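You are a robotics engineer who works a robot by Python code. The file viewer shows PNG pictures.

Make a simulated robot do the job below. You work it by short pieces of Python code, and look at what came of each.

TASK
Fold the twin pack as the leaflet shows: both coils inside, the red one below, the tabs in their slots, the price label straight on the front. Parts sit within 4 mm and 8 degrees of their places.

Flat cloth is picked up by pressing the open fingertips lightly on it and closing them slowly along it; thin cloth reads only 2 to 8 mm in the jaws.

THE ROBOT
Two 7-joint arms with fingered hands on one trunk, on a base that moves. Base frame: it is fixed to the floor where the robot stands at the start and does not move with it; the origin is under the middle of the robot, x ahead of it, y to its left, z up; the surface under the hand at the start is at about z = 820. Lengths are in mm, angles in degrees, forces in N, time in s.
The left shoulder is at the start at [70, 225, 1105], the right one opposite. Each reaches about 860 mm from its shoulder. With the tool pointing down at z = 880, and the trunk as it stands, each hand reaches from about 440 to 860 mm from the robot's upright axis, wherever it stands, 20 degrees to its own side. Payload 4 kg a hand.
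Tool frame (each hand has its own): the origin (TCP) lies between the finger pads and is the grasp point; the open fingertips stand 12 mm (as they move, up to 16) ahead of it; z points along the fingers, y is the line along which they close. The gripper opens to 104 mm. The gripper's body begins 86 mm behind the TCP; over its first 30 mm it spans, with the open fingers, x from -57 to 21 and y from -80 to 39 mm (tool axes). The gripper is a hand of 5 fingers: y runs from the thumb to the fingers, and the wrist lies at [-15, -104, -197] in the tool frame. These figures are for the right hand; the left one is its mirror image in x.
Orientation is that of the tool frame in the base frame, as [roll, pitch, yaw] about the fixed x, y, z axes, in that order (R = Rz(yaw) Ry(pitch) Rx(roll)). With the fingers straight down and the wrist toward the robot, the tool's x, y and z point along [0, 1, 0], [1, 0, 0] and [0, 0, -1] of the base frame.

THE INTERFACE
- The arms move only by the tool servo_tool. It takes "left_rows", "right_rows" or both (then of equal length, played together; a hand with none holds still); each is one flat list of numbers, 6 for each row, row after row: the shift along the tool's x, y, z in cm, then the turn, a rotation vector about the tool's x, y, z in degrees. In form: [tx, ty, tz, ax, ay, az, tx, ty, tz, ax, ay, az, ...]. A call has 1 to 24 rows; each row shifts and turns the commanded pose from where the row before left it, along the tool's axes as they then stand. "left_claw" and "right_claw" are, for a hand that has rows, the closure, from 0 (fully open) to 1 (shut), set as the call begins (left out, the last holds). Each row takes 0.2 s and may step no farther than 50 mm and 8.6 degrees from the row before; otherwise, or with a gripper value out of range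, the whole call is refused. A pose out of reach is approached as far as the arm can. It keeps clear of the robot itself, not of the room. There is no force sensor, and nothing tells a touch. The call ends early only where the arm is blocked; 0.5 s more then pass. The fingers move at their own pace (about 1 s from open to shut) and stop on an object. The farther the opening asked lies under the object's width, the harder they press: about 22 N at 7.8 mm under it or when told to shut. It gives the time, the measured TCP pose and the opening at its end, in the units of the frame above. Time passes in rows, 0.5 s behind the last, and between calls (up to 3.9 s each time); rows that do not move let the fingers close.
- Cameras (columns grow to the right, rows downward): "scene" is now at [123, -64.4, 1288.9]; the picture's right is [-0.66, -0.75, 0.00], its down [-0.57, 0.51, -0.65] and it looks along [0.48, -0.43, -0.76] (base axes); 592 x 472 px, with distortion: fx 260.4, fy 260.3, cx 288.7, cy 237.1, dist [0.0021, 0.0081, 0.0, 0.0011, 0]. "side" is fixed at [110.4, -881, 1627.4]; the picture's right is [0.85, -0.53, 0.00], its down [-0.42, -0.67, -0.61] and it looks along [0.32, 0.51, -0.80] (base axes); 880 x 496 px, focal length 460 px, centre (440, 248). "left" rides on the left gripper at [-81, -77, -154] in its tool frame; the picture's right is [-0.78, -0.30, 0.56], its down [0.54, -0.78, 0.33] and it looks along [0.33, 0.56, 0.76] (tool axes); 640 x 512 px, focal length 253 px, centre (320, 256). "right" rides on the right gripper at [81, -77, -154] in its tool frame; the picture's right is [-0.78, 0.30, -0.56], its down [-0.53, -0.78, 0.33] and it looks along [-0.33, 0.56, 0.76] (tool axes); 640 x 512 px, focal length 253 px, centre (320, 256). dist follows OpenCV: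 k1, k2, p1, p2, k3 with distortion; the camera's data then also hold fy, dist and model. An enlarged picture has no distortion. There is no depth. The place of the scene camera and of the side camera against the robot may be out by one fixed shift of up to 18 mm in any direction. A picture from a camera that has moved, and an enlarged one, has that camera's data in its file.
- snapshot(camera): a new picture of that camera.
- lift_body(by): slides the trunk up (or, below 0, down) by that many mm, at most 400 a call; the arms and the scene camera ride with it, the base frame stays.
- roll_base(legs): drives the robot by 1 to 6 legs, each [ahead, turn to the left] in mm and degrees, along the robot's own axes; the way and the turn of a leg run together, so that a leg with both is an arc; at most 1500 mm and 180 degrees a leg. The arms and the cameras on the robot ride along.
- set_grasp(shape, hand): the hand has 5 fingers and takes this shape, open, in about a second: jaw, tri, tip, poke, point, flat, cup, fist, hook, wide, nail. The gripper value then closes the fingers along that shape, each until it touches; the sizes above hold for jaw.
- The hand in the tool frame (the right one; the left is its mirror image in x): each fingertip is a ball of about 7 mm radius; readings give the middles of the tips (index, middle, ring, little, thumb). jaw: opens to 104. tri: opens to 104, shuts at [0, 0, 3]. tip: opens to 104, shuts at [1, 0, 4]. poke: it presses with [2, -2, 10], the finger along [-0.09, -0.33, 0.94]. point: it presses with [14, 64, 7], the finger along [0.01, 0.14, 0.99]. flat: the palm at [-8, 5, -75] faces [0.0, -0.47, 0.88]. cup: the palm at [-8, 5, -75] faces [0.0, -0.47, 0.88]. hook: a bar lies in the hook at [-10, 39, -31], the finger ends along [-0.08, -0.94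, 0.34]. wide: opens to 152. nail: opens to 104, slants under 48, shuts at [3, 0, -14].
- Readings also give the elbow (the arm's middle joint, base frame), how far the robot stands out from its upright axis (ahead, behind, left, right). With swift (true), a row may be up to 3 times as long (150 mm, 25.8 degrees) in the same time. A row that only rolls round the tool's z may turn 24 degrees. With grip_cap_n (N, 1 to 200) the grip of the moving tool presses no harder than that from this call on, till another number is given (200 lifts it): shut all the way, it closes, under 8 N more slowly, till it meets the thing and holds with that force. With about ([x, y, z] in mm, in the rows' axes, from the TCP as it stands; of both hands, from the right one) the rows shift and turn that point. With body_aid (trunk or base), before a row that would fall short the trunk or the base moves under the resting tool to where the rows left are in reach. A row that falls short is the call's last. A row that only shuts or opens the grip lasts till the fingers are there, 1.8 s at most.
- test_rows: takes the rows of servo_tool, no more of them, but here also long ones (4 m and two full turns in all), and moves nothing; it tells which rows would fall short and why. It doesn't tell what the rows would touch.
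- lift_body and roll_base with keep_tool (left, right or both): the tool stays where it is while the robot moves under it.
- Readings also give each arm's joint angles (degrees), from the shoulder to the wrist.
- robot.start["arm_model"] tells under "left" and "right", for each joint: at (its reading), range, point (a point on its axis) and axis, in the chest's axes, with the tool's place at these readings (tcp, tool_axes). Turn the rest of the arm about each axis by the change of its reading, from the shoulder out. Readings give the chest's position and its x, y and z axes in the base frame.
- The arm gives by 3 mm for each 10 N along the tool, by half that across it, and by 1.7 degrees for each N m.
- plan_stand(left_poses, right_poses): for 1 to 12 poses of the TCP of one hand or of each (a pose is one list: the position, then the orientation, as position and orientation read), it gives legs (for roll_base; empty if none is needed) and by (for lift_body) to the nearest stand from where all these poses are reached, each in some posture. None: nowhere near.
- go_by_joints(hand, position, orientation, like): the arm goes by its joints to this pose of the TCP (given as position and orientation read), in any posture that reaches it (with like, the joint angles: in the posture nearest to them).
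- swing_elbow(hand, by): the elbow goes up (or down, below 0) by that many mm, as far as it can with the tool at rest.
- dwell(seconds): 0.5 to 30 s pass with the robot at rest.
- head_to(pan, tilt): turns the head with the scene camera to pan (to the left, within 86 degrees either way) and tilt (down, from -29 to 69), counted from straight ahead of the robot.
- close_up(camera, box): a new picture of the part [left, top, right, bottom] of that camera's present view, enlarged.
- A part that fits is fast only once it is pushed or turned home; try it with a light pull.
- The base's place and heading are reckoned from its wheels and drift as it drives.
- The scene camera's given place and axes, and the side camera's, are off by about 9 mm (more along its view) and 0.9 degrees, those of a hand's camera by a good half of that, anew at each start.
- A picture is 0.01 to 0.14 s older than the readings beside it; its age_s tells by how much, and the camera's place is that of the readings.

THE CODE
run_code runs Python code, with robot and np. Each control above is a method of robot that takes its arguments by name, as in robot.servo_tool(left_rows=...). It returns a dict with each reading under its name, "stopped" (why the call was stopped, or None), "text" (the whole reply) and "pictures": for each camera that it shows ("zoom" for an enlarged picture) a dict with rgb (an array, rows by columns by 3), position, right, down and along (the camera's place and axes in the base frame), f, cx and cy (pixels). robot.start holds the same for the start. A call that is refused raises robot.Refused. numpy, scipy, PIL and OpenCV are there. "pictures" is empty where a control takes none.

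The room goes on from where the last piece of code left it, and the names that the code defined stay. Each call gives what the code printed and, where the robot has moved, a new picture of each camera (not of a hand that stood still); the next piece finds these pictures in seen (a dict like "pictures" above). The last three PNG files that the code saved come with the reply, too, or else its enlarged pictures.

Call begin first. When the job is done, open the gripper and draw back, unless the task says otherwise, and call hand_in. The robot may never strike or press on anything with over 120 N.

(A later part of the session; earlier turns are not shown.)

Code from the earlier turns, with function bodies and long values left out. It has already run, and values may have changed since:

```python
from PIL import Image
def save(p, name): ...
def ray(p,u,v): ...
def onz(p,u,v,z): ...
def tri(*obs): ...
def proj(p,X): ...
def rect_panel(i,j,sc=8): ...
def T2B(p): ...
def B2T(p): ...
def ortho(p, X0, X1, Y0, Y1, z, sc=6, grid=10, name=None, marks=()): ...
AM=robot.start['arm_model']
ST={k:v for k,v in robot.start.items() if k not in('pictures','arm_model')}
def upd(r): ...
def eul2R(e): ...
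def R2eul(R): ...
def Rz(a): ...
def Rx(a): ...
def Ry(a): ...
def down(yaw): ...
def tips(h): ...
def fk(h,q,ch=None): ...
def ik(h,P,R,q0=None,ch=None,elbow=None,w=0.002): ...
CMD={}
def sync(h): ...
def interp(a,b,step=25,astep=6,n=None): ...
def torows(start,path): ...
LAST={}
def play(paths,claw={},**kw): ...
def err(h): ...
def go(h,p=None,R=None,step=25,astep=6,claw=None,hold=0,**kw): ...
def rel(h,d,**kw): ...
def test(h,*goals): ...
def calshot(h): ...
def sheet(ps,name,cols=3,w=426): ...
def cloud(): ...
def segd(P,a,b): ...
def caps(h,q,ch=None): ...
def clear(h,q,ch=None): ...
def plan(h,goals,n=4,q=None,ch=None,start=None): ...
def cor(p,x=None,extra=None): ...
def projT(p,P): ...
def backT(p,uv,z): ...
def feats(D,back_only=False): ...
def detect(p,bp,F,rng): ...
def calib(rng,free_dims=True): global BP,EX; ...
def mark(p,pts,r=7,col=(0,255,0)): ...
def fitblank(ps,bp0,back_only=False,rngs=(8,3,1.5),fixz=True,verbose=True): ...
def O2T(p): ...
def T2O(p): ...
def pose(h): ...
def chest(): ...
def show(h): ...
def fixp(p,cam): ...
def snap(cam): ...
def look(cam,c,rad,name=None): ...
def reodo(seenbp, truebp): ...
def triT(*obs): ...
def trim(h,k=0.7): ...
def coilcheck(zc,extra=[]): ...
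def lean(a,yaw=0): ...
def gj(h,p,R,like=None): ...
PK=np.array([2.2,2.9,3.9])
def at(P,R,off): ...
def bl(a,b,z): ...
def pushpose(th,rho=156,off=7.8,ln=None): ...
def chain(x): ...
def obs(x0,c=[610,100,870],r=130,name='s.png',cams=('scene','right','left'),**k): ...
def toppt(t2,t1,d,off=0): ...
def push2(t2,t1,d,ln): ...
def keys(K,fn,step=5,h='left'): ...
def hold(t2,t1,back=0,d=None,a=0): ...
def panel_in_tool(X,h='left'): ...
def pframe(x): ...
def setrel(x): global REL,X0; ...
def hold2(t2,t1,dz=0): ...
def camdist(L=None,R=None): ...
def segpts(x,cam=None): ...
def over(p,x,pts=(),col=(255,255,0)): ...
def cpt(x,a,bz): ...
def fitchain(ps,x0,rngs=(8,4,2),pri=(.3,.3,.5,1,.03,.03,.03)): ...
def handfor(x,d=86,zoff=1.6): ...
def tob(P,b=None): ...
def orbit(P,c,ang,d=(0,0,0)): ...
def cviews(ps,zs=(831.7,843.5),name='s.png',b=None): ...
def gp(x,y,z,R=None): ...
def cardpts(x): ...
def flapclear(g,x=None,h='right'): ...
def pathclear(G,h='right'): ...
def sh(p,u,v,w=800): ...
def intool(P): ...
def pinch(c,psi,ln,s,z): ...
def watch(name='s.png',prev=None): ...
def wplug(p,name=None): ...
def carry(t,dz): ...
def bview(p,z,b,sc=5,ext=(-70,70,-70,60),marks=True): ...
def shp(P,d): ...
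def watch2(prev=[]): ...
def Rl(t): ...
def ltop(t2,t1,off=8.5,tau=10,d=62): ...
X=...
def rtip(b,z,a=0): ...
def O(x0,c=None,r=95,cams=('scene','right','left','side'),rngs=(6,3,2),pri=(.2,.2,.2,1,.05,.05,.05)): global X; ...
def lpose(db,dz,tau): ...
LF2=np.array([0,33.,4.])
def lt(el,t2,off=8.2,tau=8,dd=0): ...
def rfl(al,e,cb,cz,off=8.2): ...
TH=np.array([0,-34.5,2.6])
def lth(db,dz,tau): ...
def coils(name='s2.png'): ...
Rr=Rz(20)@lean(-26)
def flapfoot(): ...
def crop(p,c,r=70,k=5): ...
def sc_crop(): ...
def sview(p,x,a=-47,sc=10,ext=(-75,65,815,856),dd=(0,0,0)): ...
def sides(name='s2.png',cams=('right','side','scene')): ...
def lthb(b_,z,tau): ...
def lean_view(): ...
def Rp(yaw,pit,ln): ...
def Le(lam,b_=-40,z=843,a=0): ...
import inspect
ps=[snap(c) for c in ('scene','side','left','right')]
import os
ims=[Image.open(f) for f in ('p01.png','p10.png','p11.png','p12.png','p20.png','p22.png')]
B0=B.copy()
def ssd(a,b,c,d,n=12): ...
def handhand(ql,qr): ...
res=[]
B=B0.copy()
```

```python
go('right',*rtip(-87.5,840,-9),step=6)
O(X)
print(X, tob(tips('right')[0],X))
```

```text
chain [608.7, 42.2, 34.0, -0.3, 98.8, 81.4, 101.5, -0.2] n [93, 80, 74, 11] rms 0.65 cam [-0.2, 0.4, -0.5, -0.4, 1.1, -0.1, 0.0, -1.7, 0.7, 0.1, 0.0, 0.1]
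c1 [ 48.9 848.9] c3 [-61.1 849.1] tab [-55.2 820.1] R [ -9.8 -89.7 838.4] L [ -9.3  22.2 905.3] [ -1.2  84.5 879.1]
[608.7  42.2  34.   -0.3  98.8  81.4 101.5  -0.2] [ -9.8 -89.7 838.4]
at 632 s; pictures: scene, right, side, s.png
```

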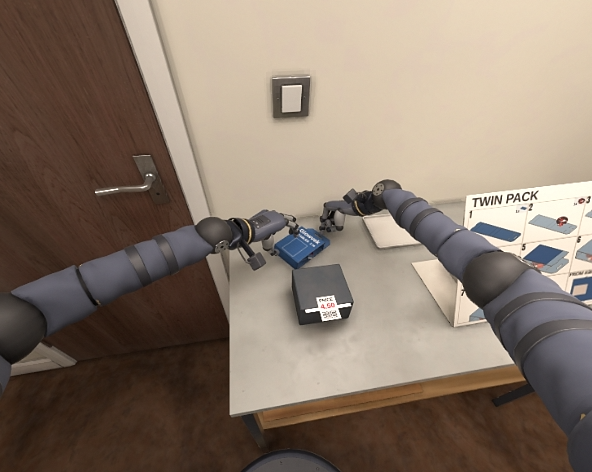

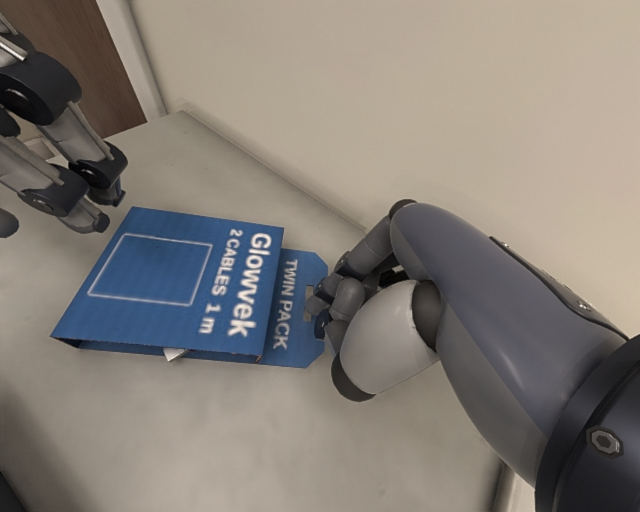

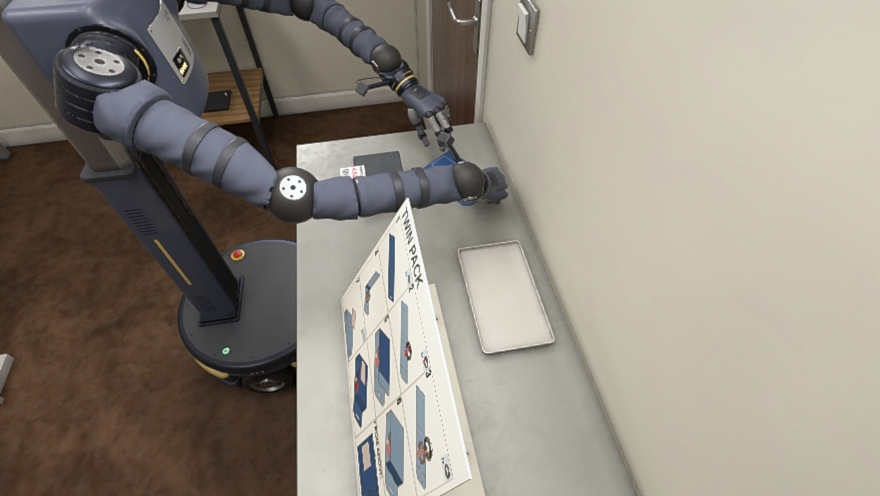

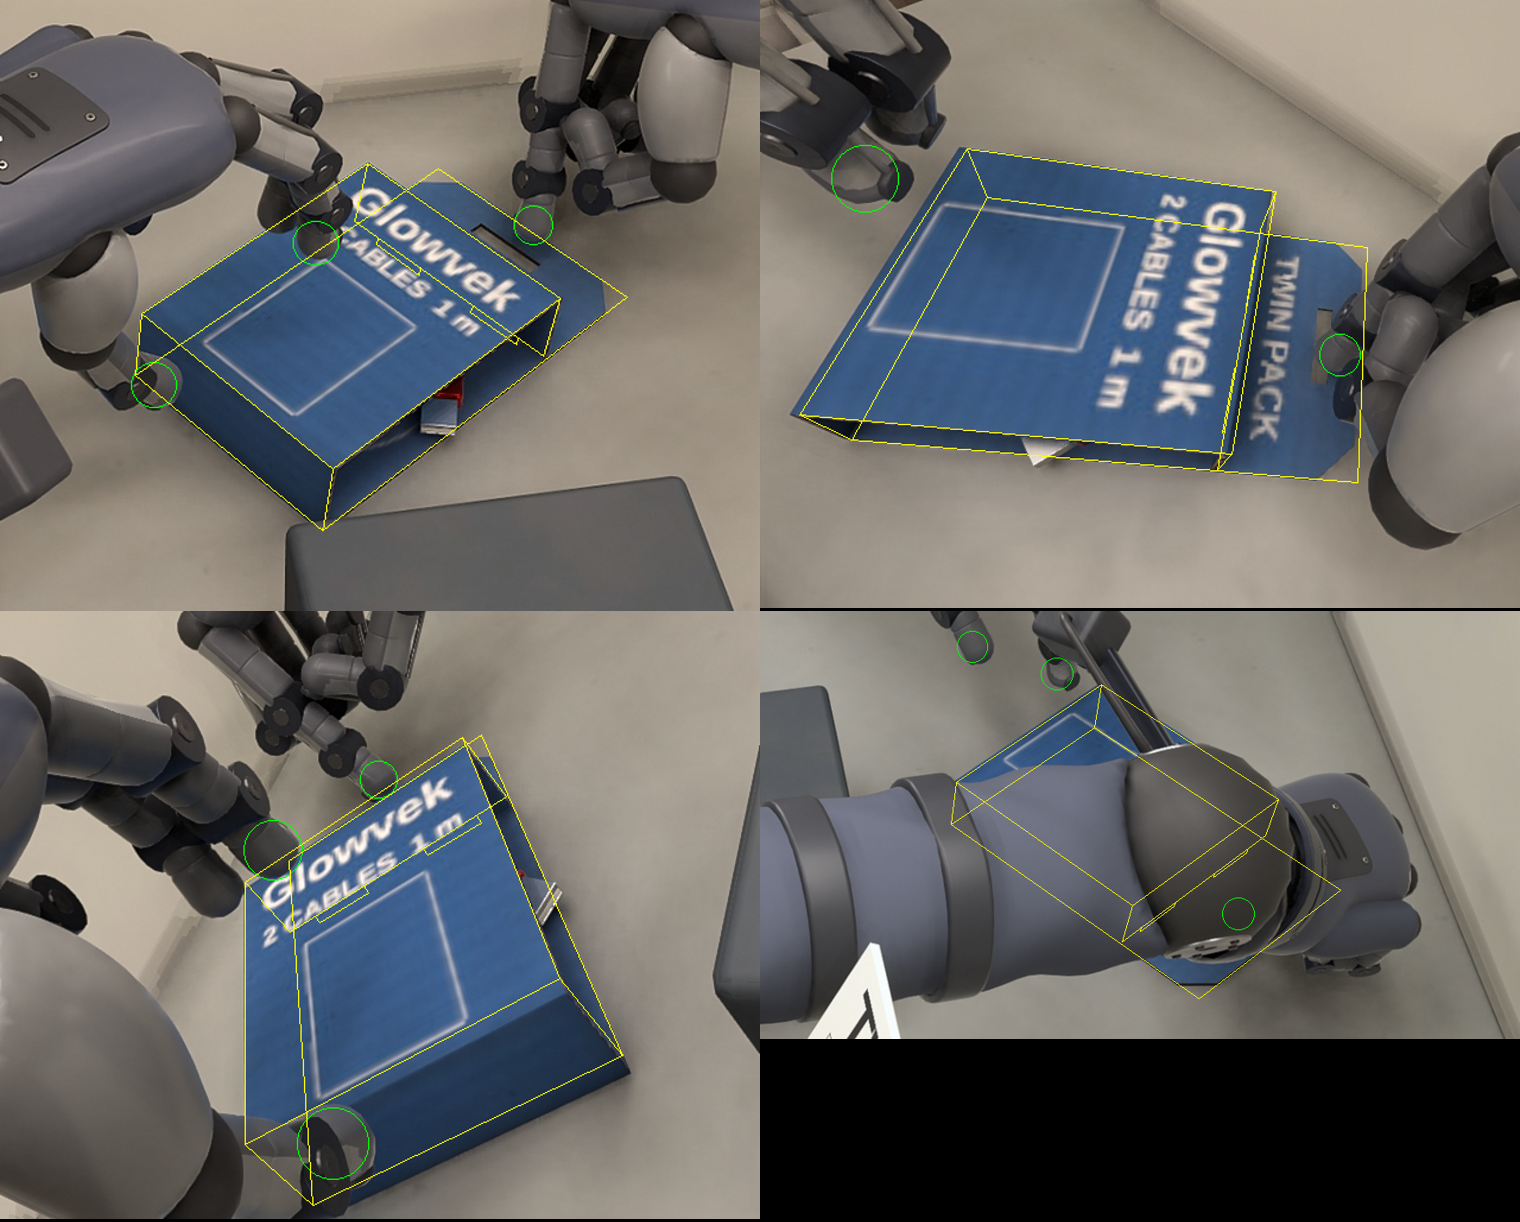

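```python
B=np.array([608.7,42.2,34.0,821.7])
def swp(ang,k,z=826.6,a=-9,b=-87.0):
    Pb=bl(a,b,z);c=np.array([B[0],B[1],0]);P=c+Rz(ang)@(Pb-c)
    return at(P,Rz(k*ang)@Rr,PK)
for k in (1,0.5,0,-0.4):
    print(k);plan('right',[swp(0,k),swp(-14,k),swp(-28,k)],n=3)
```

```text
1
[ 59.  28. -57.  44.  96. -51. -18.] e 0.0 elb [ 281. -200. 1059.] {'leaflet': (30, 'fore'), 'disp': (106, 'cam'), 'table': (43, 'palm'), 'wall': (57, 'palm'), 'stand': (157, 'fore')}
[ 54.  38. -62.  65.  80. -40.  15.] e 0.0 elb [ 243. -250. 1053.] {'leaflet': (20, 'fore'), 'disp': (82, 'wrist'), 'table': (43, 'palm'), 'wall': (70, 'palm'), 'stand': (149, 'wrist')}
[ 48.  43. -60.  80.  53. -40.  51.] e 0.0 elb [ 213. -271. 1042.] {'leaflet': (25, 'fore'), 'disp': (51, 'wrist'), 'table': (43, 'palm'), 'wall': (104, 'palm'), 'stand': (148, 'wrist')}
0.5
[ 59.  28. -57.  44.  96. -51. -18.] e 0.0 elb [ 281. -200. 1059.] {'leaflet': (30, 'fore'), 'disp': (106, 'cam'), 'table': (43, 'palm'), 'wall': (57, 'palm'), 'stand': (157, 'fore')}
[ 55.  36. -60.  59.  89. -44.  -0.] e 0.0 elb [ 251. -240. 1053.] {'leaflet': (16, 'fore'), 'disp': (93, 'wrist'), 'table': (43, 'palm'), 'wall': (68, 'palm'), 'stand': (147, 'wrist')}
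[ 52.  42. -62.  72.  77. -39.  20.] e 0.0 elb [ 227. -267. 1054.] {'leaflet': (16, 'fore'), 'disp': (71, 'wrist'), 'table': (43, 'palm'), 'wall': (94, 'palm'), 'stand': (142, 'wrist')}
0
[ 59.  28. -57.  44.  96. -51. -18.] e 0.0 elb [ 281. -200. 1059.] {'leaflet': (30, 'fore'), 'disp': (106, 'cam'), 'table': (43, 'palm'), 'wall': (57, 'palm'), 'stand': (157, 'fore')}
[ 56.  33. -58.  52.  95. -50. -14.] e 0.0 elb [ 263. -225. 1054.] {'leaflet': (16, 'fore'), 'disp': (96, 'cam'), 'table': (43, 'palm'), 'wall': (66, 'palm'), 'stand': (148, 'wrist')}
[ 53.  37. -58.  60.  93. -48. -10.] e 0.0 elb [ 245. -246. 1052.] {'leaflet': (8, 'fore'), 'disp': (88, 'cam'), 'table': (43, 'palm'), 'wall': (85, 'palm'), 'stand': (139, 'wrist')}
-0.4
[ 59.  28. -57.  44.  96. -51. -18.] e 0.0 elb [ 281. -200. 1059.] {'leaflet': (30, 'fore'), 'disp': (106, 'cam'), 'table': (43, 'palm'), 'wall': (57, 'palm'), 'stand': (157, 'fore')}
[ 58.  30. -56.  45.  98. -55. -24.] e 0.0 elb [ 274. -211. 1057.] {'leaflet': (19, 'fore'), 'disp': (99, 'cam'), 'table': (43, 'palm'), 'wall': (64, 'palm'), 'stand': (150, 'wrist')}
[ 56.  32. -56.  48. 100. -58. -28.] e 0.0 elb [ 267. -220. 1055.] {'leaflet': (11, 'fore'), 'disp': (95, 'cam'), 'table': (43, 'palm'), 'wall': (79, 'palm'), 'stand': (143, 'wrist')}
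at 632 s; pictures: none, as the robot has not moved
```

```python
Rr=Rz(20)@lean(-17)
q=plan('right',[swp(0,.6,840),swp(0,.6),swp(-14,.6),swp(-28,.6)],n=3)
print(camdist(None,swp(0,.6)),camdist(None,swp(-28,.6)),handhand(ST['left_joint angles'],q))
go('right',*swp(0,.6,838),step=5,astep=2.5)
go('right',*swp(0,.6,830),step=3)
print(tob(tips('right')[0],X),err('right'))
go('right',*swp(0,.6,826.6),step=1.2,hold=1)
print(tob(tips('right')[0],X),err('right'))
play({'right':[swp(-a,.6) for a in np.arange(1,14.1,1)]})
print(tob(tips('right')[0],X),err('right'),clear('right',ST['right_joint angles']))
x0=X.copy();x0[2]-=14;O(x0)
```

```text
[ 60.  31. -63.  55.  84. -48.  -6.] e 0.0 elb [ 277. -219. 1071.] {'leaflet': (31, 'fore'), 'disp': (109, 'cam'), 'table': (58, 'palm'), 'wall': (58, 'palm'), 'stand': (175, 'fore')}
[ 60.  30. -63.  53.  85. -47.  -7.] e 0.0 elb [ 277. -214. 1065.] {'leaflet': (36, 'fore'), 'disp': (97, 'cam'), 'table': (51, 'palm'), 'wall': (63, 'palm'), 'stand': (178, 'fore')}
[ 57.  37. -66.  66.  73. -43.  14.] e 0.0 elb [ 253. -246. 1064.] {'leaflet': (32, 'fore'), 'disp': (81, 'wrist'), 'table': (51, 'palm'), 'wall': (71, 'palm'), 'stand': (167, 'wrist')}
[ 54.  41. -66.  77.  59. -43.  36.] e 0.0 elb [ 232. -266. 1060.] {'leaflet': (34, 'fore'), 'disp': (59, 'wrist'), 'table': (51, 'palm'), 'wall': (99, 'palm'), 'stand': (165, 'wrist')}
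226.76507164606278 194.99469951938465 (83, 'palm', 'cam')
[-11.  -88.4 829.1] (array([ 1.3, -0.5, -0.9]), array([0.2, 0.4, 0.4]))
[-11.3 -87.2 829.6] (array([1.4, 0. , 2.2]), array([0.2, 0.1, 0.3]))
[-39.2 -80.3 829.4] (array([-0.5, -1.4,  0. ]), array([0.3, 0.2, 0.3])) {'leaflet': (30, 'fore'), 'disp': (83, 'wrist'), 'table': (52, 'palm'), 'wall': (89, 'palm'), 'stand': (166, 'wrist')}
chain [604.5, 43.0, 25.1, -0.3, 99.3, 80.5, 103.1, -0.0] n [104, 80, 100, 33] rms 0.71 cam [-0.0, -0.1, -0.3, -1.4, 0.6, -0.5, -0.6, -0.8, 0.2, 0.3, 0.1, 0.2]
c1 [ 48.6 848.8] c3 [-61.4 849.7] tab [-54.9 820.8] R [-22.7 -87.9 829.4] L [ -9.3  18.4 905.6] [-11.   81.2 879.4]
at 638 s; pictures: scene, right, side, s.png
```

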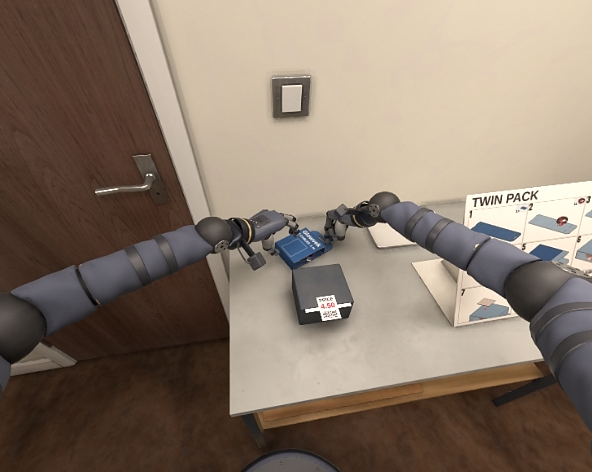

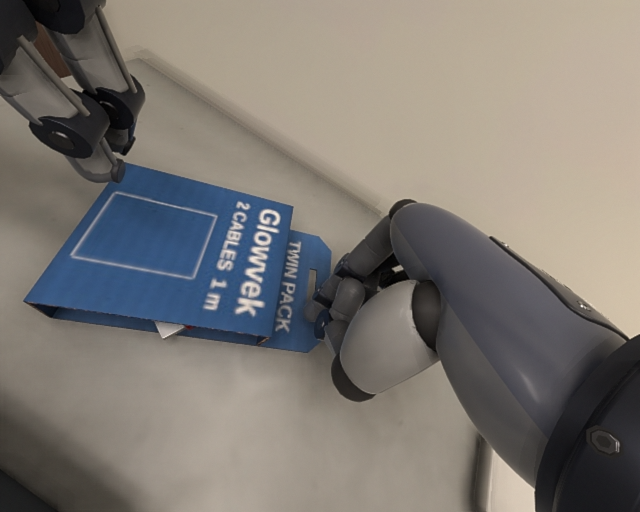

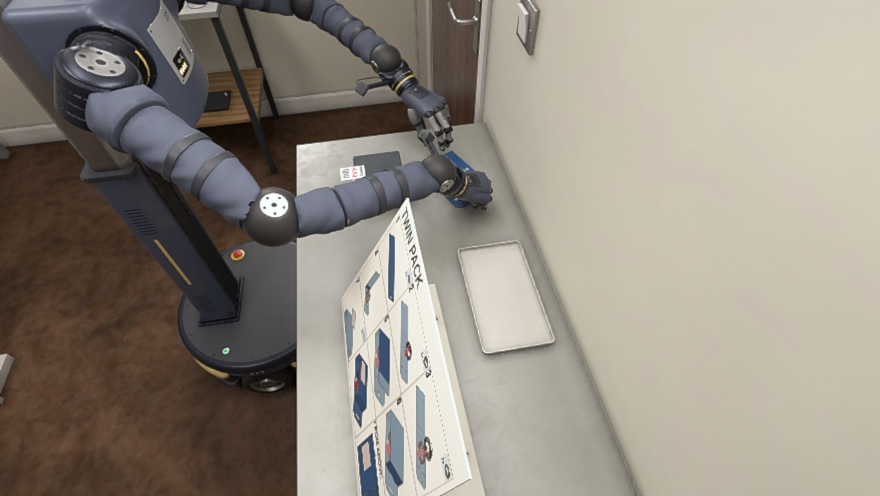

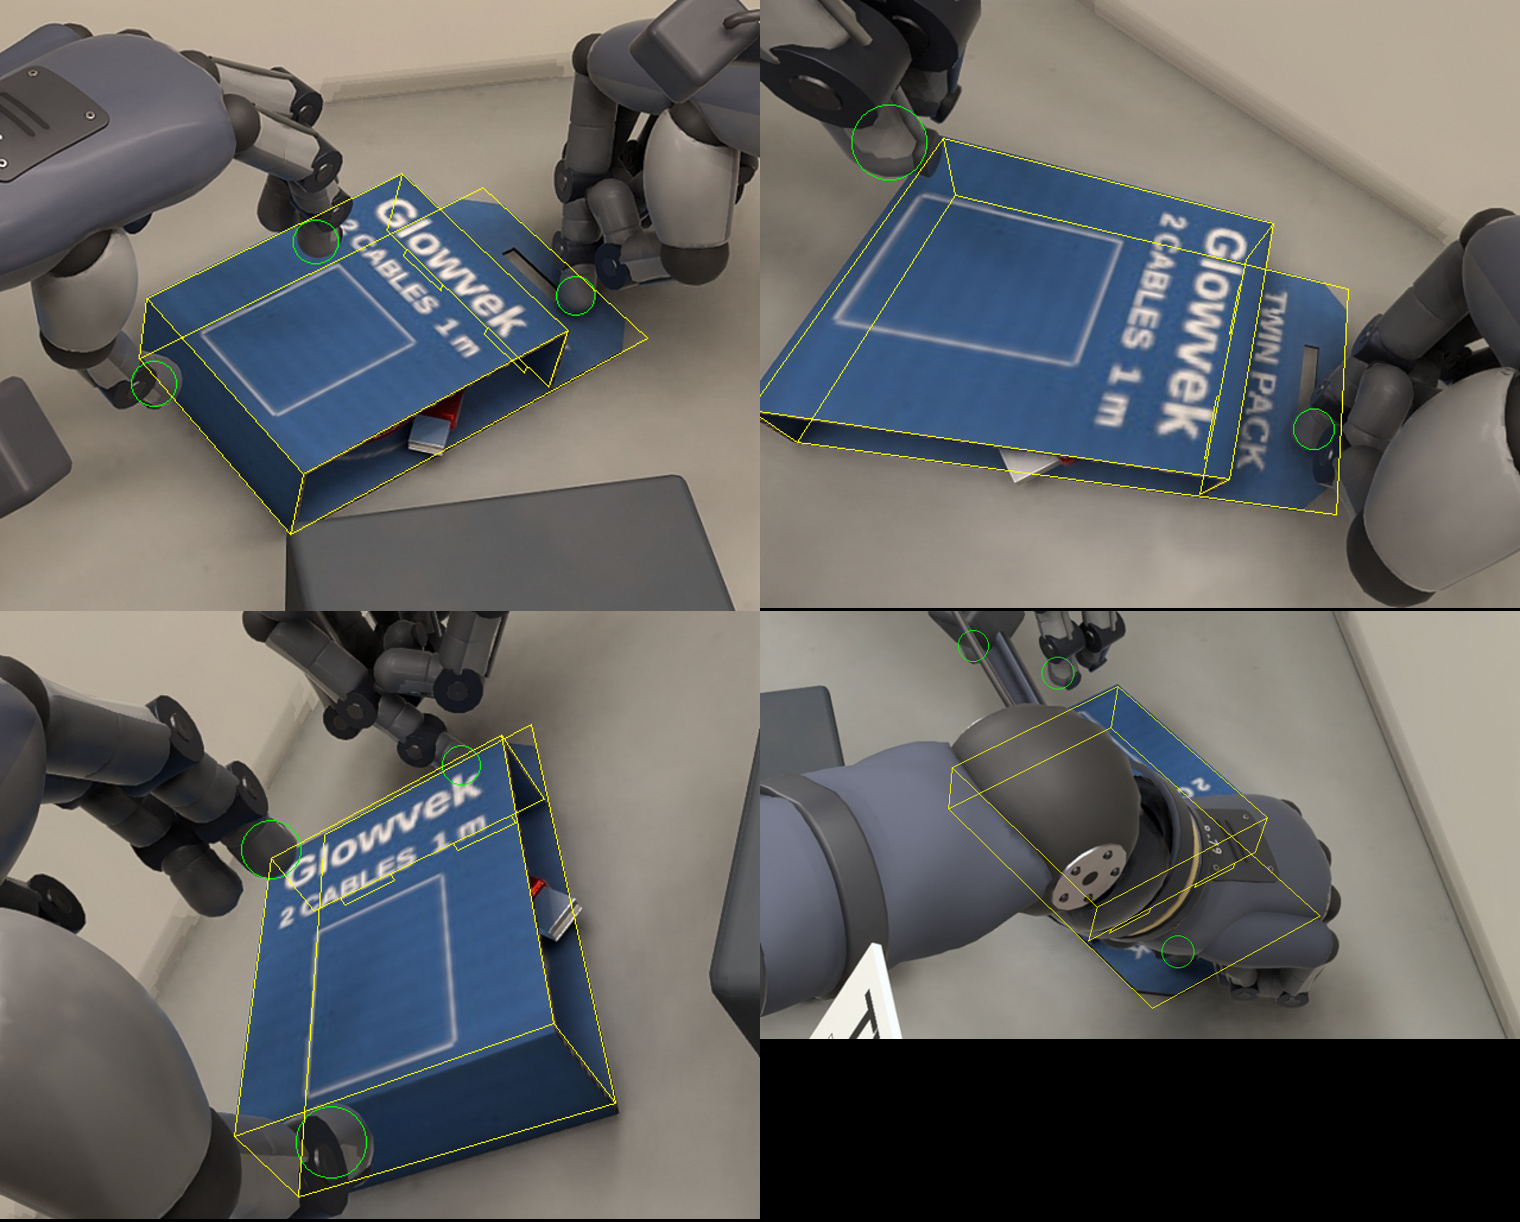

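```python
p,R=pose('right');print((tips('right')-p)@R, PK, err('right'))
print(tob(CMD['right'][0]+CMD['right'][1]@PK,X))
print(LAST['r']['text'][:1500])
```

```text
[[  2.6  -5.6   1.1]
 [ -8.7  -3.7 -46.9]
 [-25.2  -7.1 -55.1]
 [-37.5  -8.4 -62.9]
 [  5.8  -3.  -40.7]] [2.2 2.9 3.9] (array([-0.5, -1.4,  0. ]), array([0.3, 0.2, 0.3]))
[-13.2 -88.3 826.6]
t: 638.4
left_position: [570.8, -129.1, 895.9]
left_orientation: [155.8, 0.2, 13.0]
left_gripper_width: 52.5
left_shape: tri
left_fingertips: [[-9.5, 33.3, 4.4], [8.5, 32.5, 4.1], [25.7, -6.5, -56.2], [36.1, -8.3, -61.6], [-0.7, -34.2, 2.7]]
left_joint angles: [64.6, 22.8, -82.3, 81.1, 59.1, -22.9, 9.7]
left_elbow: [478.5, 347.2, 1070.4]
right_position: [567.0, -273.2, 829.7]
right_orientation: [-179.9, -17.3, 80.3]
right_gripper_width: 0.0
right_shape: poke
right_fingertips: [[2.6, -5.6, 1.1], [-8.7, -3.7, -46.9], [-25.2, -7.1, -55.1], [-37.5, -8.4, -62.9], [5.8, -3.0, -40.7]]
right_joint angles: [58.7, 37.4, -68.6, 65.7, 76.4, -41.7, 13.1]
right_elbow: [148.4, -323.5, 1067.3]
right joints allow a turn about the tool's z of: [110.0, -50.0]
trunk travel left (down, up): [-700.0, 240.0]
robot x, y, heading: [24.9, 178.4, -22.9]
stands out: [727.0, 270.0, 406.0, 485.0]
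chest position: [23.6, 175.0, 1205.4]
chest axes: [[0.9212, -0.389, 0.0002], [0.389, 0.9212, -0.0001], [-0.0002, 0.0001, 1.0]]
head pan, tilt: [-8.0, 45.1]
at 638 s; pictures: none, as the robot has not moved
```

```python
rel('right',[0,0,6],step=2)
rel('right',[0,-6,45],step=12)
p,R=pose('right');print((tips('right')-p)@R)
upd(robot.set_grasp(shape='tip',hand='right'));sync('right')
go('right',claw=1,hold=6,grip_cap_n=25)
p,R=pose('right');print(((tips('right')-p)@R).round(1));show('right')
O(X);print(X)
```

```text
[[  2.4   0.4   2.1]
 [ -8.7  -3.7 -46.9]
 [-25.2  -7.1 -55.1]
 [-37.5  -8.4 -62.9]
 [  5.8  -3.  -40.7]]
[[  2.2   1.3   4.5]
 [ -8.6  -3.2 -57.4]
 [-25.3  -6.6 -63.6]
 [-36.8  -7.3 -69.2]
 [ -2.6  -5.1   2.2]]
right p [628.  -53.4 880.4] y [0.978, 0.21, -0.0] z [-0.062, 0.291, -0.955] w 0.0 elb [ 258.4 -264.6 1091. ] q [ 63.7  40.8 -69.4  70.8  77.5 -46.4  16.6]
chain [604.9, 42.4, 26.6, -0.4, 100.0, 79.8, 103.0, -0.0] n [106, 81, 95, 46] rms 0.68 cam [-0.0, -0.0, -0.2, -1.1, 1.2, -1.0, -0.8, -0.9, 0.2, 0.3, -0.0, 0.0]
c1 [ 48.3 848.4] c3 [-61.7 849.5] tab [-55.3 820.6] R [-20.  -93.  876.8] L [ -8.7  19.  905.3] [ -8.8  81.9 879.1]
[604.9  42.4  26.6  -0.4 100.   79.8 103.   -0. ]
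at 647 s; pictures: scene, right, side, s.png
```

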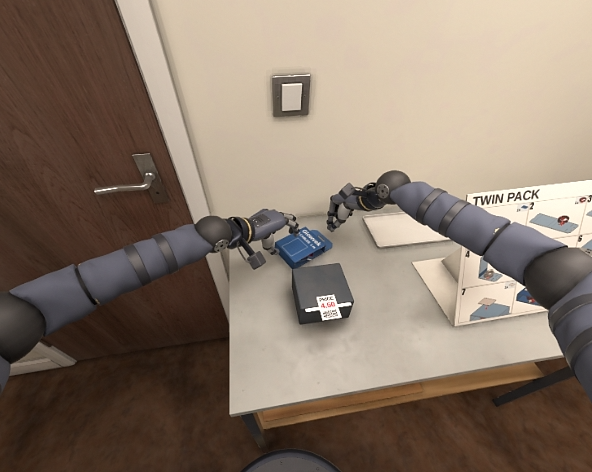

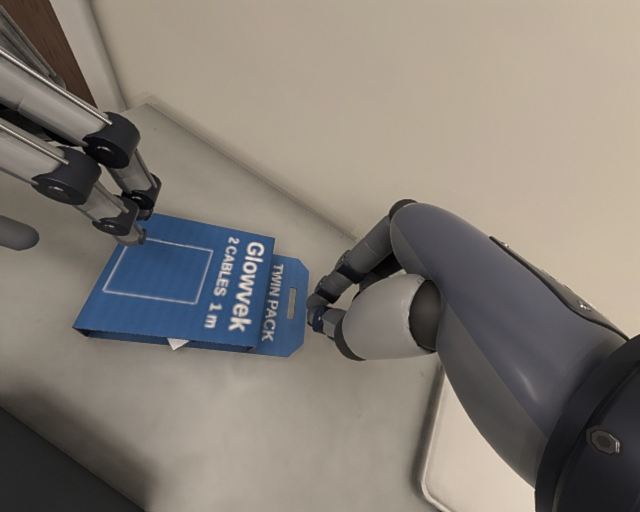

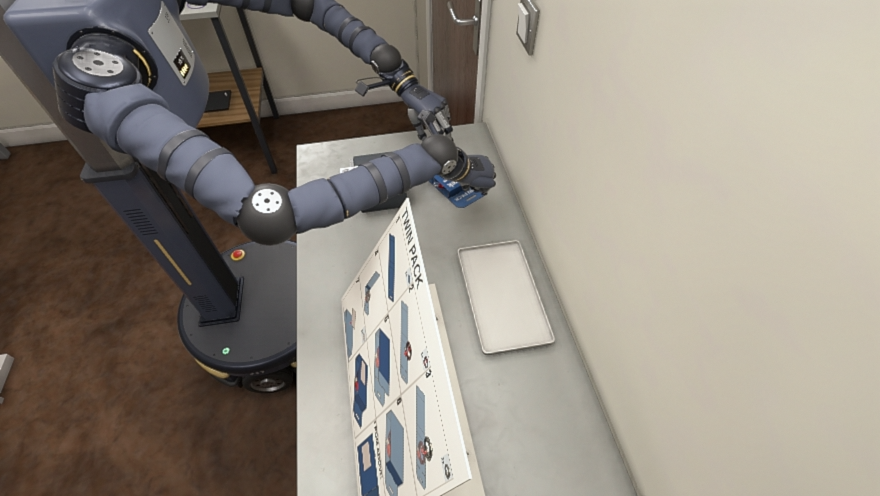

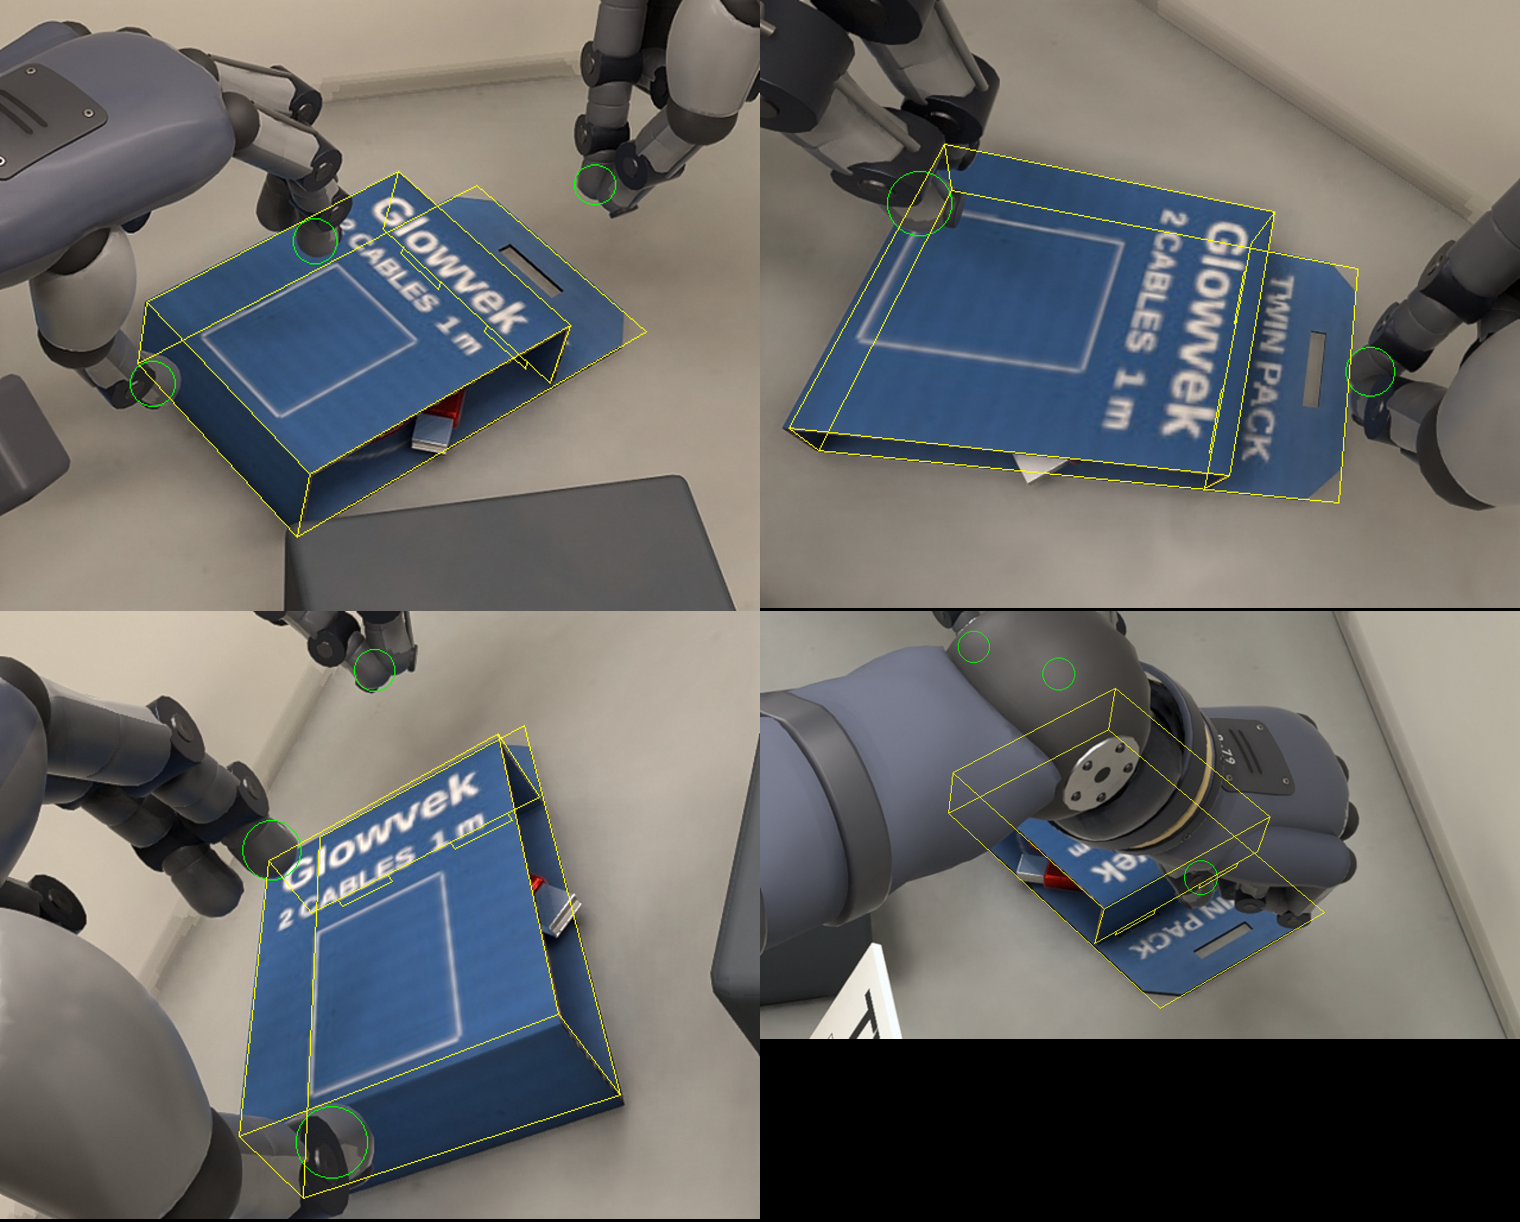

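```python
G=[((620,-62,905),Rz(10)@lean(-16)),((530,-105,935),lean(-4)),((470,-122,915),lean(-5))]
plan('right',G)
for g in G:
    go('right',*g,step=18);print(clear('right',ST['right_joint angles']))
O(X);print(X);sides()
```

```text
[ 65.  44. -70.  76.  74. -49.  23.] e 0.0 elb [ 247. -277. 1105.] {'leaflet': (28, 'fore'), 'disp': (120, 'wrist'), 'table': (108, 'palm'), 'wall': (91, 'palm'), 'stand': (200, 'wrist')}
[ 65.  59. -71. 106.  52. -63.  51.] e 0.0 elb [ 187. -333. 1130.] {'leaflet': (40, 'fore'), 'disp': (120, 'palm'), 'table': (137, 'palm'), 'wall': (123, 'palm'), 'stand': (205, 'palm')}
[ 60.  69. -72. 117.  49. -58.  56.] e 0.0 elb [ 135. -360. 1139.] {'leaflet': (74, 'wrist'), 'disp': (111, 'palm'), 'table': (143, 'palm'), 'wall': (210, 'palm'), 'stand': (178, 'palm')}
{'leaflet': (32, 'fore'), 'disp': (131, 'wrist'), 'table': (127, 'palm'), 'wall': (99, 'palm'), 'stand': (212, 'wrist')}
{'leaflet': (86, 'fore'), 'disp': (122, 'palm'), 'table': (165, 'palm'), 'wall': (196, 'palm'), 'stand': (206, 'palm')}
{'leaflet': (77, 'wrist'), 'disp': (110, 'palm'), 'table': (144, 'palm'), 'wall': (256, 'palm'), 'stand': (179, 'palm')}
chain [604.9, 42.1, 26.6, -0.4, 97.4, 82.6, 98.9, 0.3] n [105, 102, 91, 99] rms 0.68 cam [-0.0, -0.1, -0.8, -1.0, 0.8, -0.5, -0.6, -0.8, -0.2, 0.3, 0.0, 0.0]
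c1 [ 49.7 848.7] c3 [-60.3 849.5] tab [-56.  820.2] R [-190.6  -84.   909.5] L [ -8.3  19.4 905.3] [ -8.5  82.1 878.9]
[604.9  42.1  26.6  -0.4  97.4  82.6  98.9   0.3]
at 651 s; pictures: scene, right, side, s.png, s2.png
```

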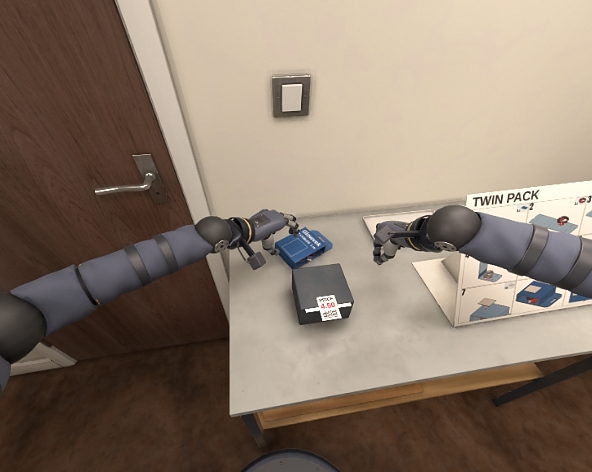

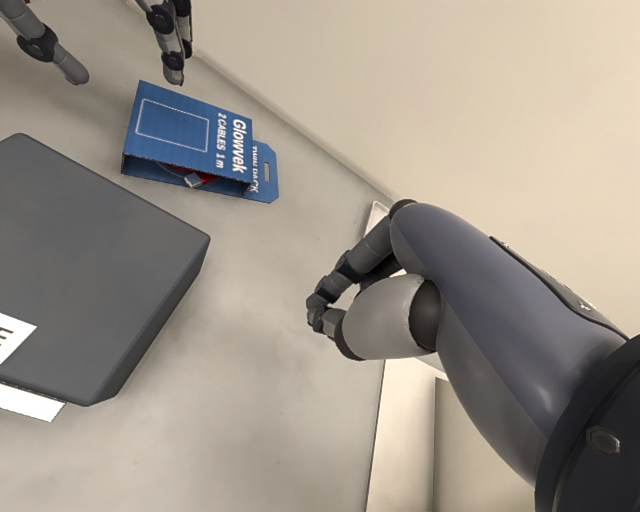

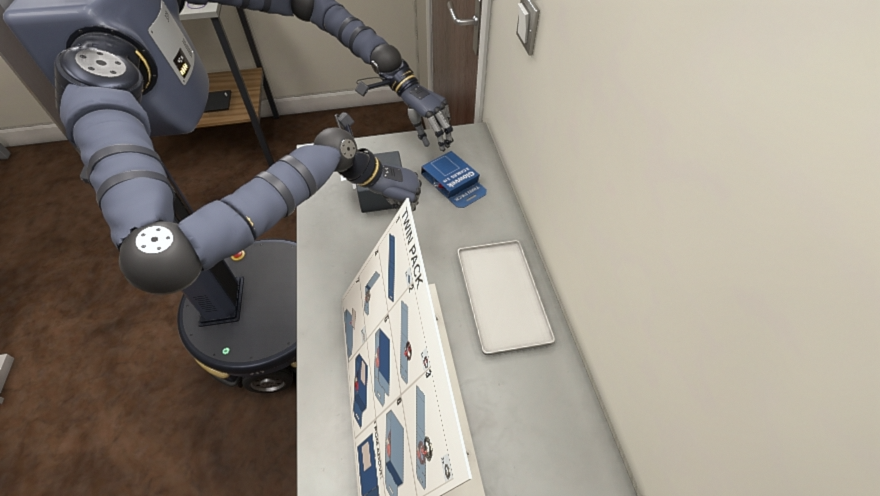

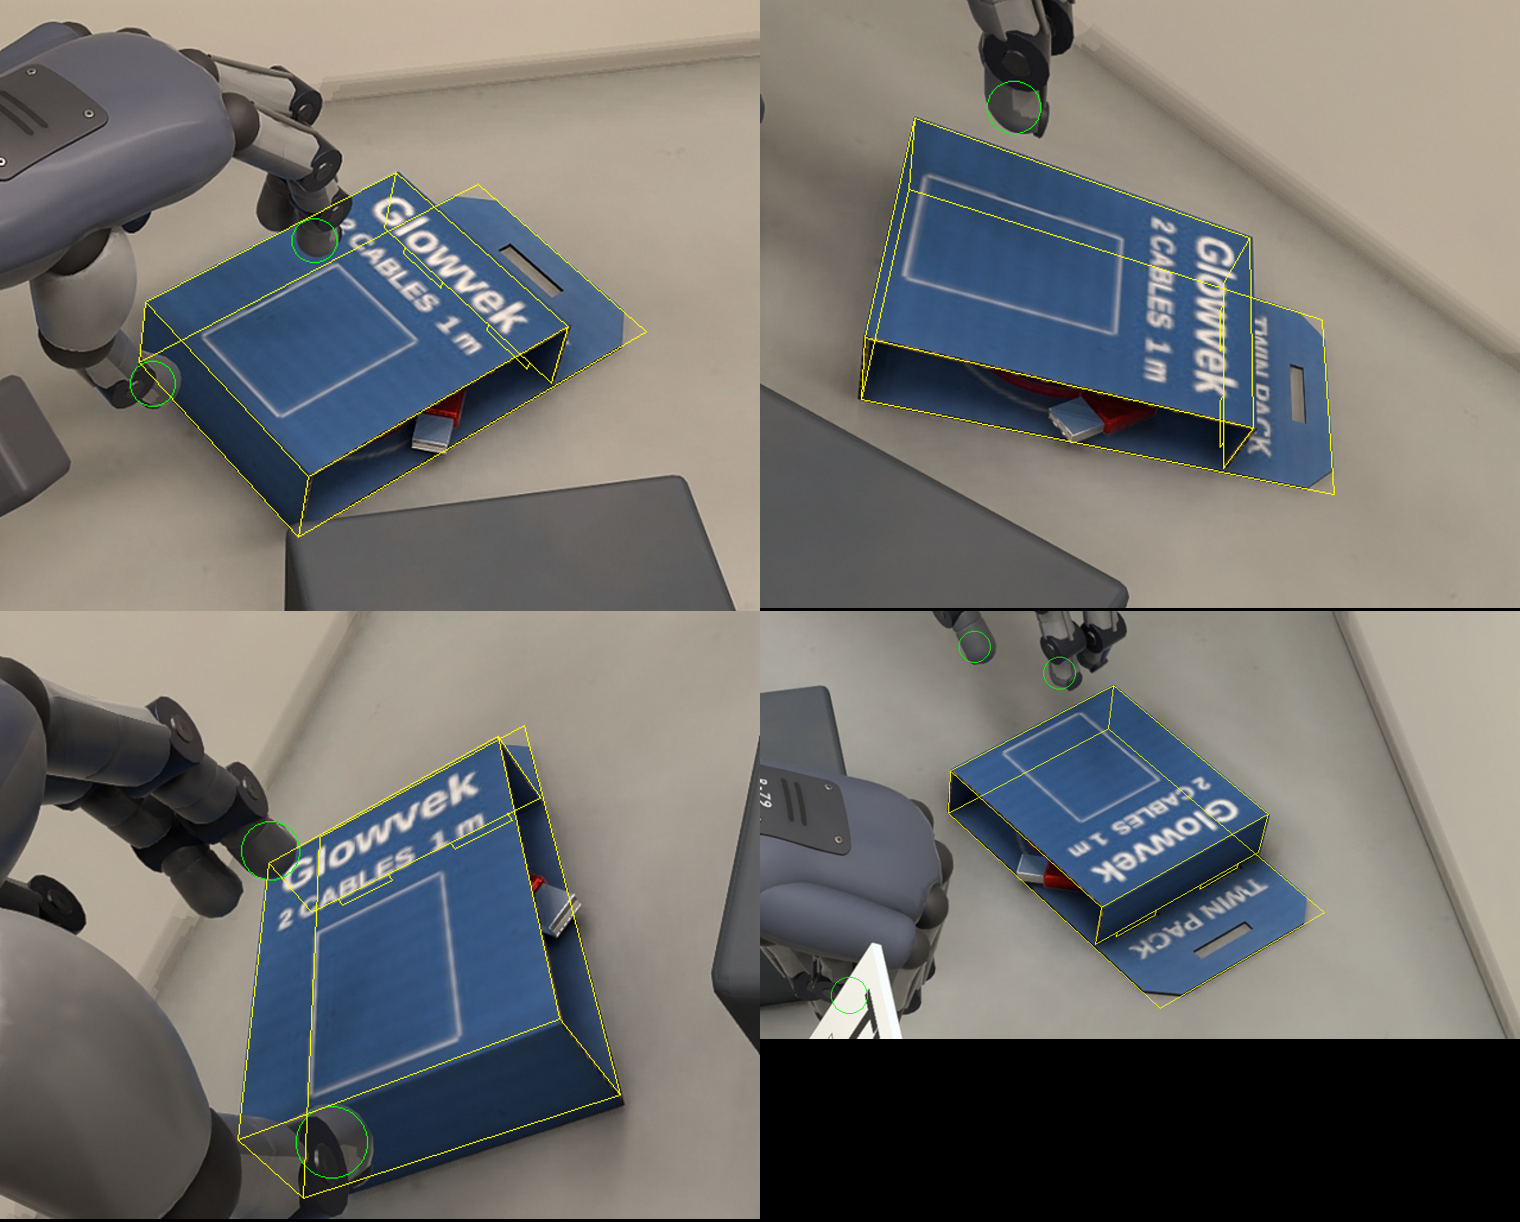

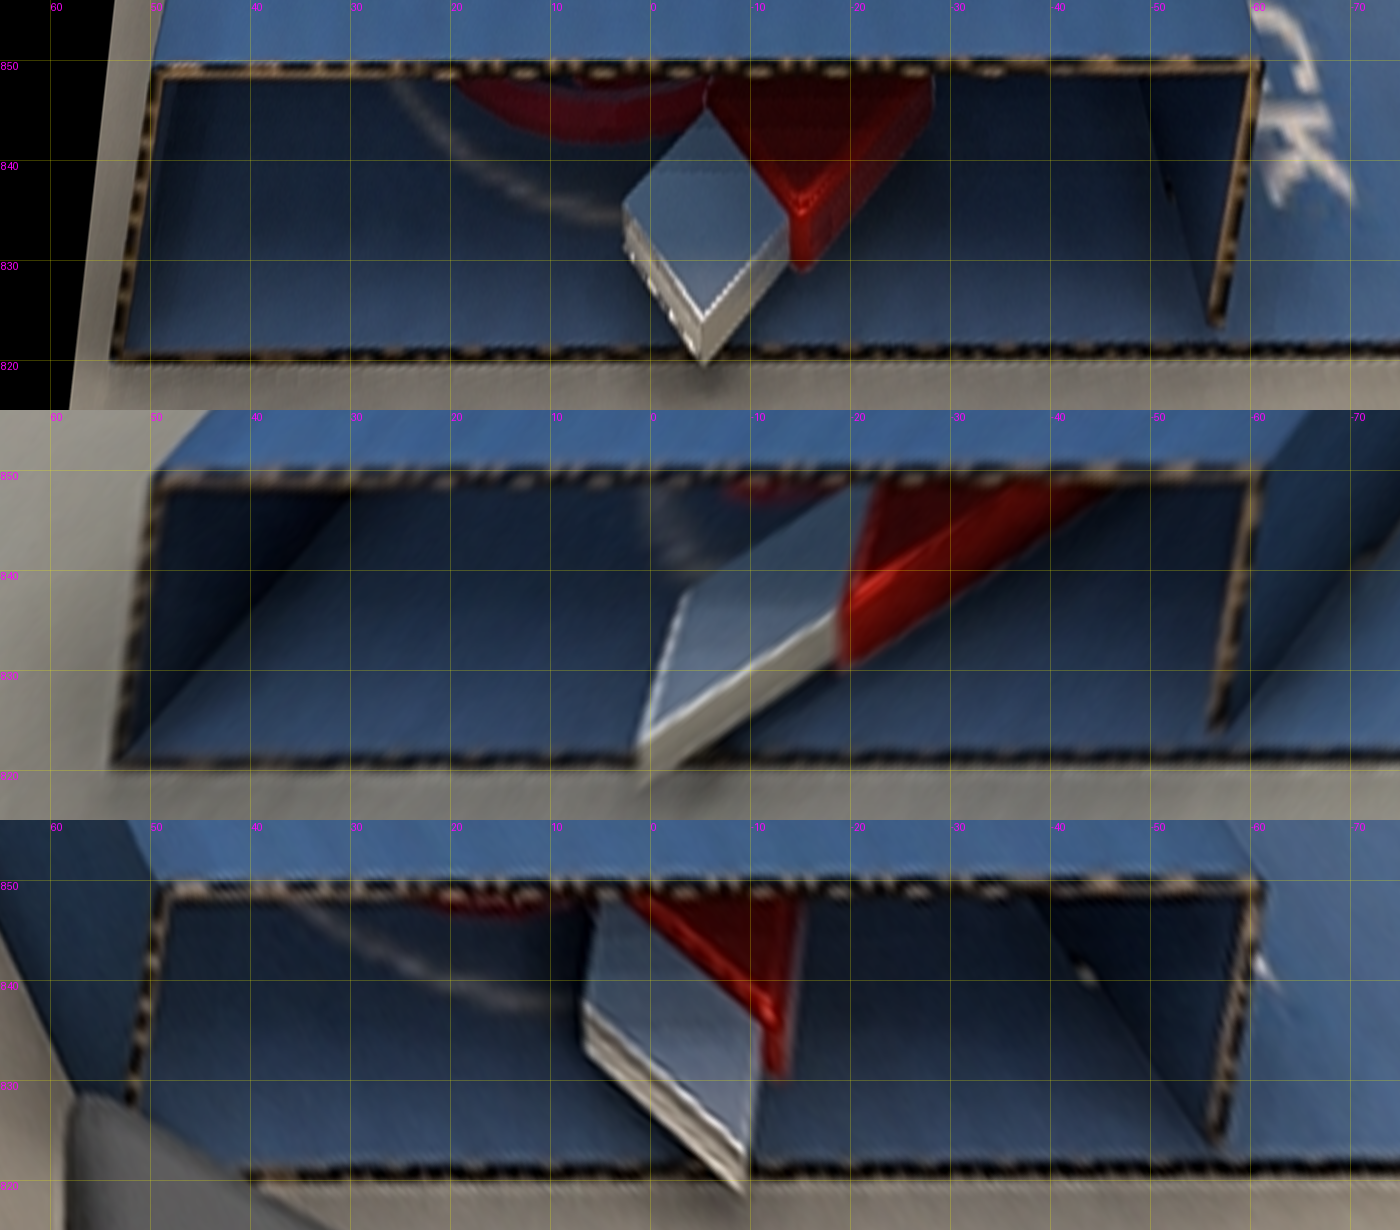

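```python
B=np.array([604.9,42.1,26.6,821.7])
mid=(np.array([595,60,915.]),Rz(-15)@lean(25))
G=[mid,Le(28,-38,900),Le(28,-38,843)]
q=ST['left_joint angles'];a=CMD['left']
for g in G:
    q=plan('left',[g],q=q,start=a);a=g;print(handhand(q,ST['right_joint angles']))
print(test('left',*G))
```

```text
[ 65.  11. -71.  71.  52. -52.  53.] e 0.0 elb [ 333.  429. 1074.] {'leaflet': (309, 'cam'), 'disp': (95, 'palm'), 'table': (125, 'palm'), 'wall': (116, 'palm'), 'stand': (385, 'palm')}
(113, 'cam', 'cam')
[ 63.  -8. -71.  59.  16. -70. 104.] e 0.0 elb [ 322.  325. 1062.] {'leaflet': (224, 'cam'), 'disp': (83, 'wrist'), 'table': (115, 'palm'), 'wall': (120, 'palm'), 'stand': (322, 'cam')}
(57, 'fore', 'cam')
[ 59.  -9. -74.  52.  13. -63. 107.] e 0.0 elb [ 310.  315. 1043.] {'leaflet': (225, 'cam'), 'disp': (31, 'wrist'), 'table': (58, 'palm'), 'wall': (130, 'palm'), 'stand': (284, 'cam')}
(70, 'fore', 'cam')
every row is in reach
left fingertips at the last pose, as now bent (base frame): [[617.0, -224.0, 847.0], [615.0, -208.0, 838.0], [571.0, -169.0, 884.0], [569.0, -157.0, 884.0], [549.0, -221.0, 844.0]]
at 651 s; pictures: scene, side
```

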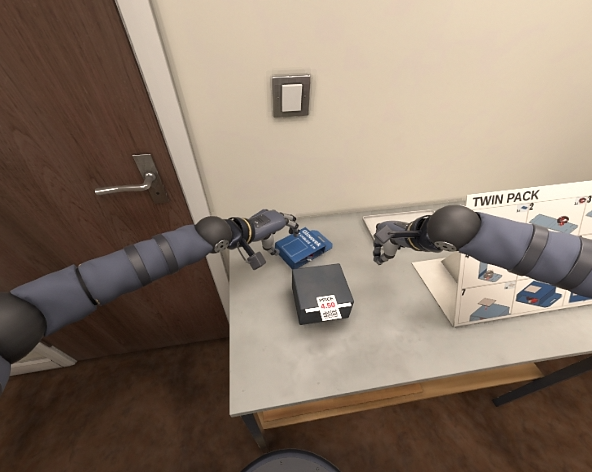

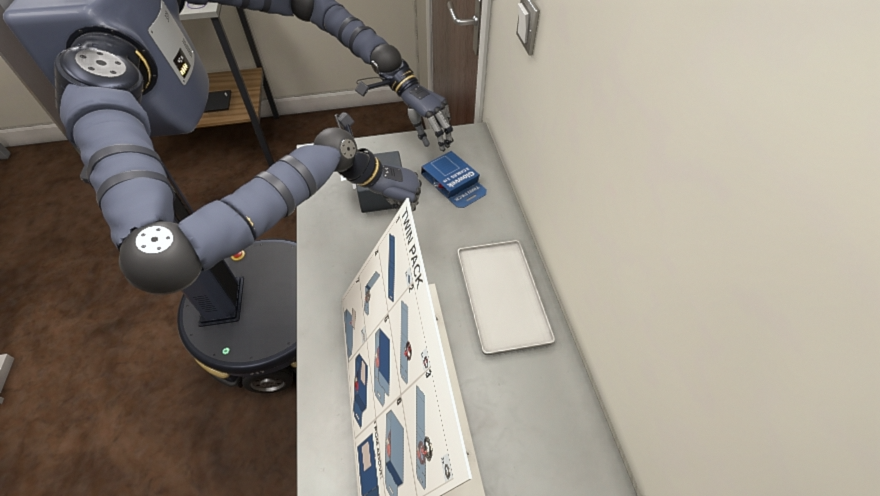

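```python
go('left',*mid,step=15,astep=5,claw=0)
go('left',*Le(28,-38,895),step=15,astep=5)
go('left',*Le(28,-38,868),step=8)
show('left');print(clear('left',ST['left_joint angles']),handhand(ST['left_joint angles'],ST['right_joint angles']))
O(X);print(X);print(np.round([tob(t,X) for t in tips('left')],1))
```

```text
left p [619.2  10.3 870. ] y [0.894, 0.449, -0.005] z [0.207, -0.421, -0.883] w 97.3 elb [ 329.3  328.6 1079.7] q [ 67.   -6.7 -84.5  56.1  24.2 -63.8 112.9]
{'leaflet': (228, 'cam'), 'disp': (53, 'wrist'), 'table': (83, 'palm'), 'wall': (130, 'palm'), 'stand': (301, 'cam')} (62, 'fore', 'cam')
chain [605.0, 42.4, 26.7, -0.2, 97.1, 83.1, 98.2, 0.4] n [57, 89, 66, 93] rms 0.68 cam [-0.3, -0.2, -0.5, -0.9, 0.6, -0.7, 0.5, 1.1, -0.3, 0.1, -0.2, -0.2]
c1 [ 49.7 849.1] c3 [-60.3 849.2] tab [-56.1 819.9] R [-191.   -84.   909.6] L [ 55.  -45.4 870.2] [-60.7 -35.1 869.3]
[605.   42.4  26.7  -0.2  97.1  83.1  98.2   0.4]
[[ 55.  -45.4 870.2]
 [ 57.5 -28.8 862.1]
 [ -8.   14.  907.6]
 [ -9.8  25.7 907.5]
 [-60.7 -35.1 869.3]]
at 657 s; pictures: scene, left, side, s.png
```

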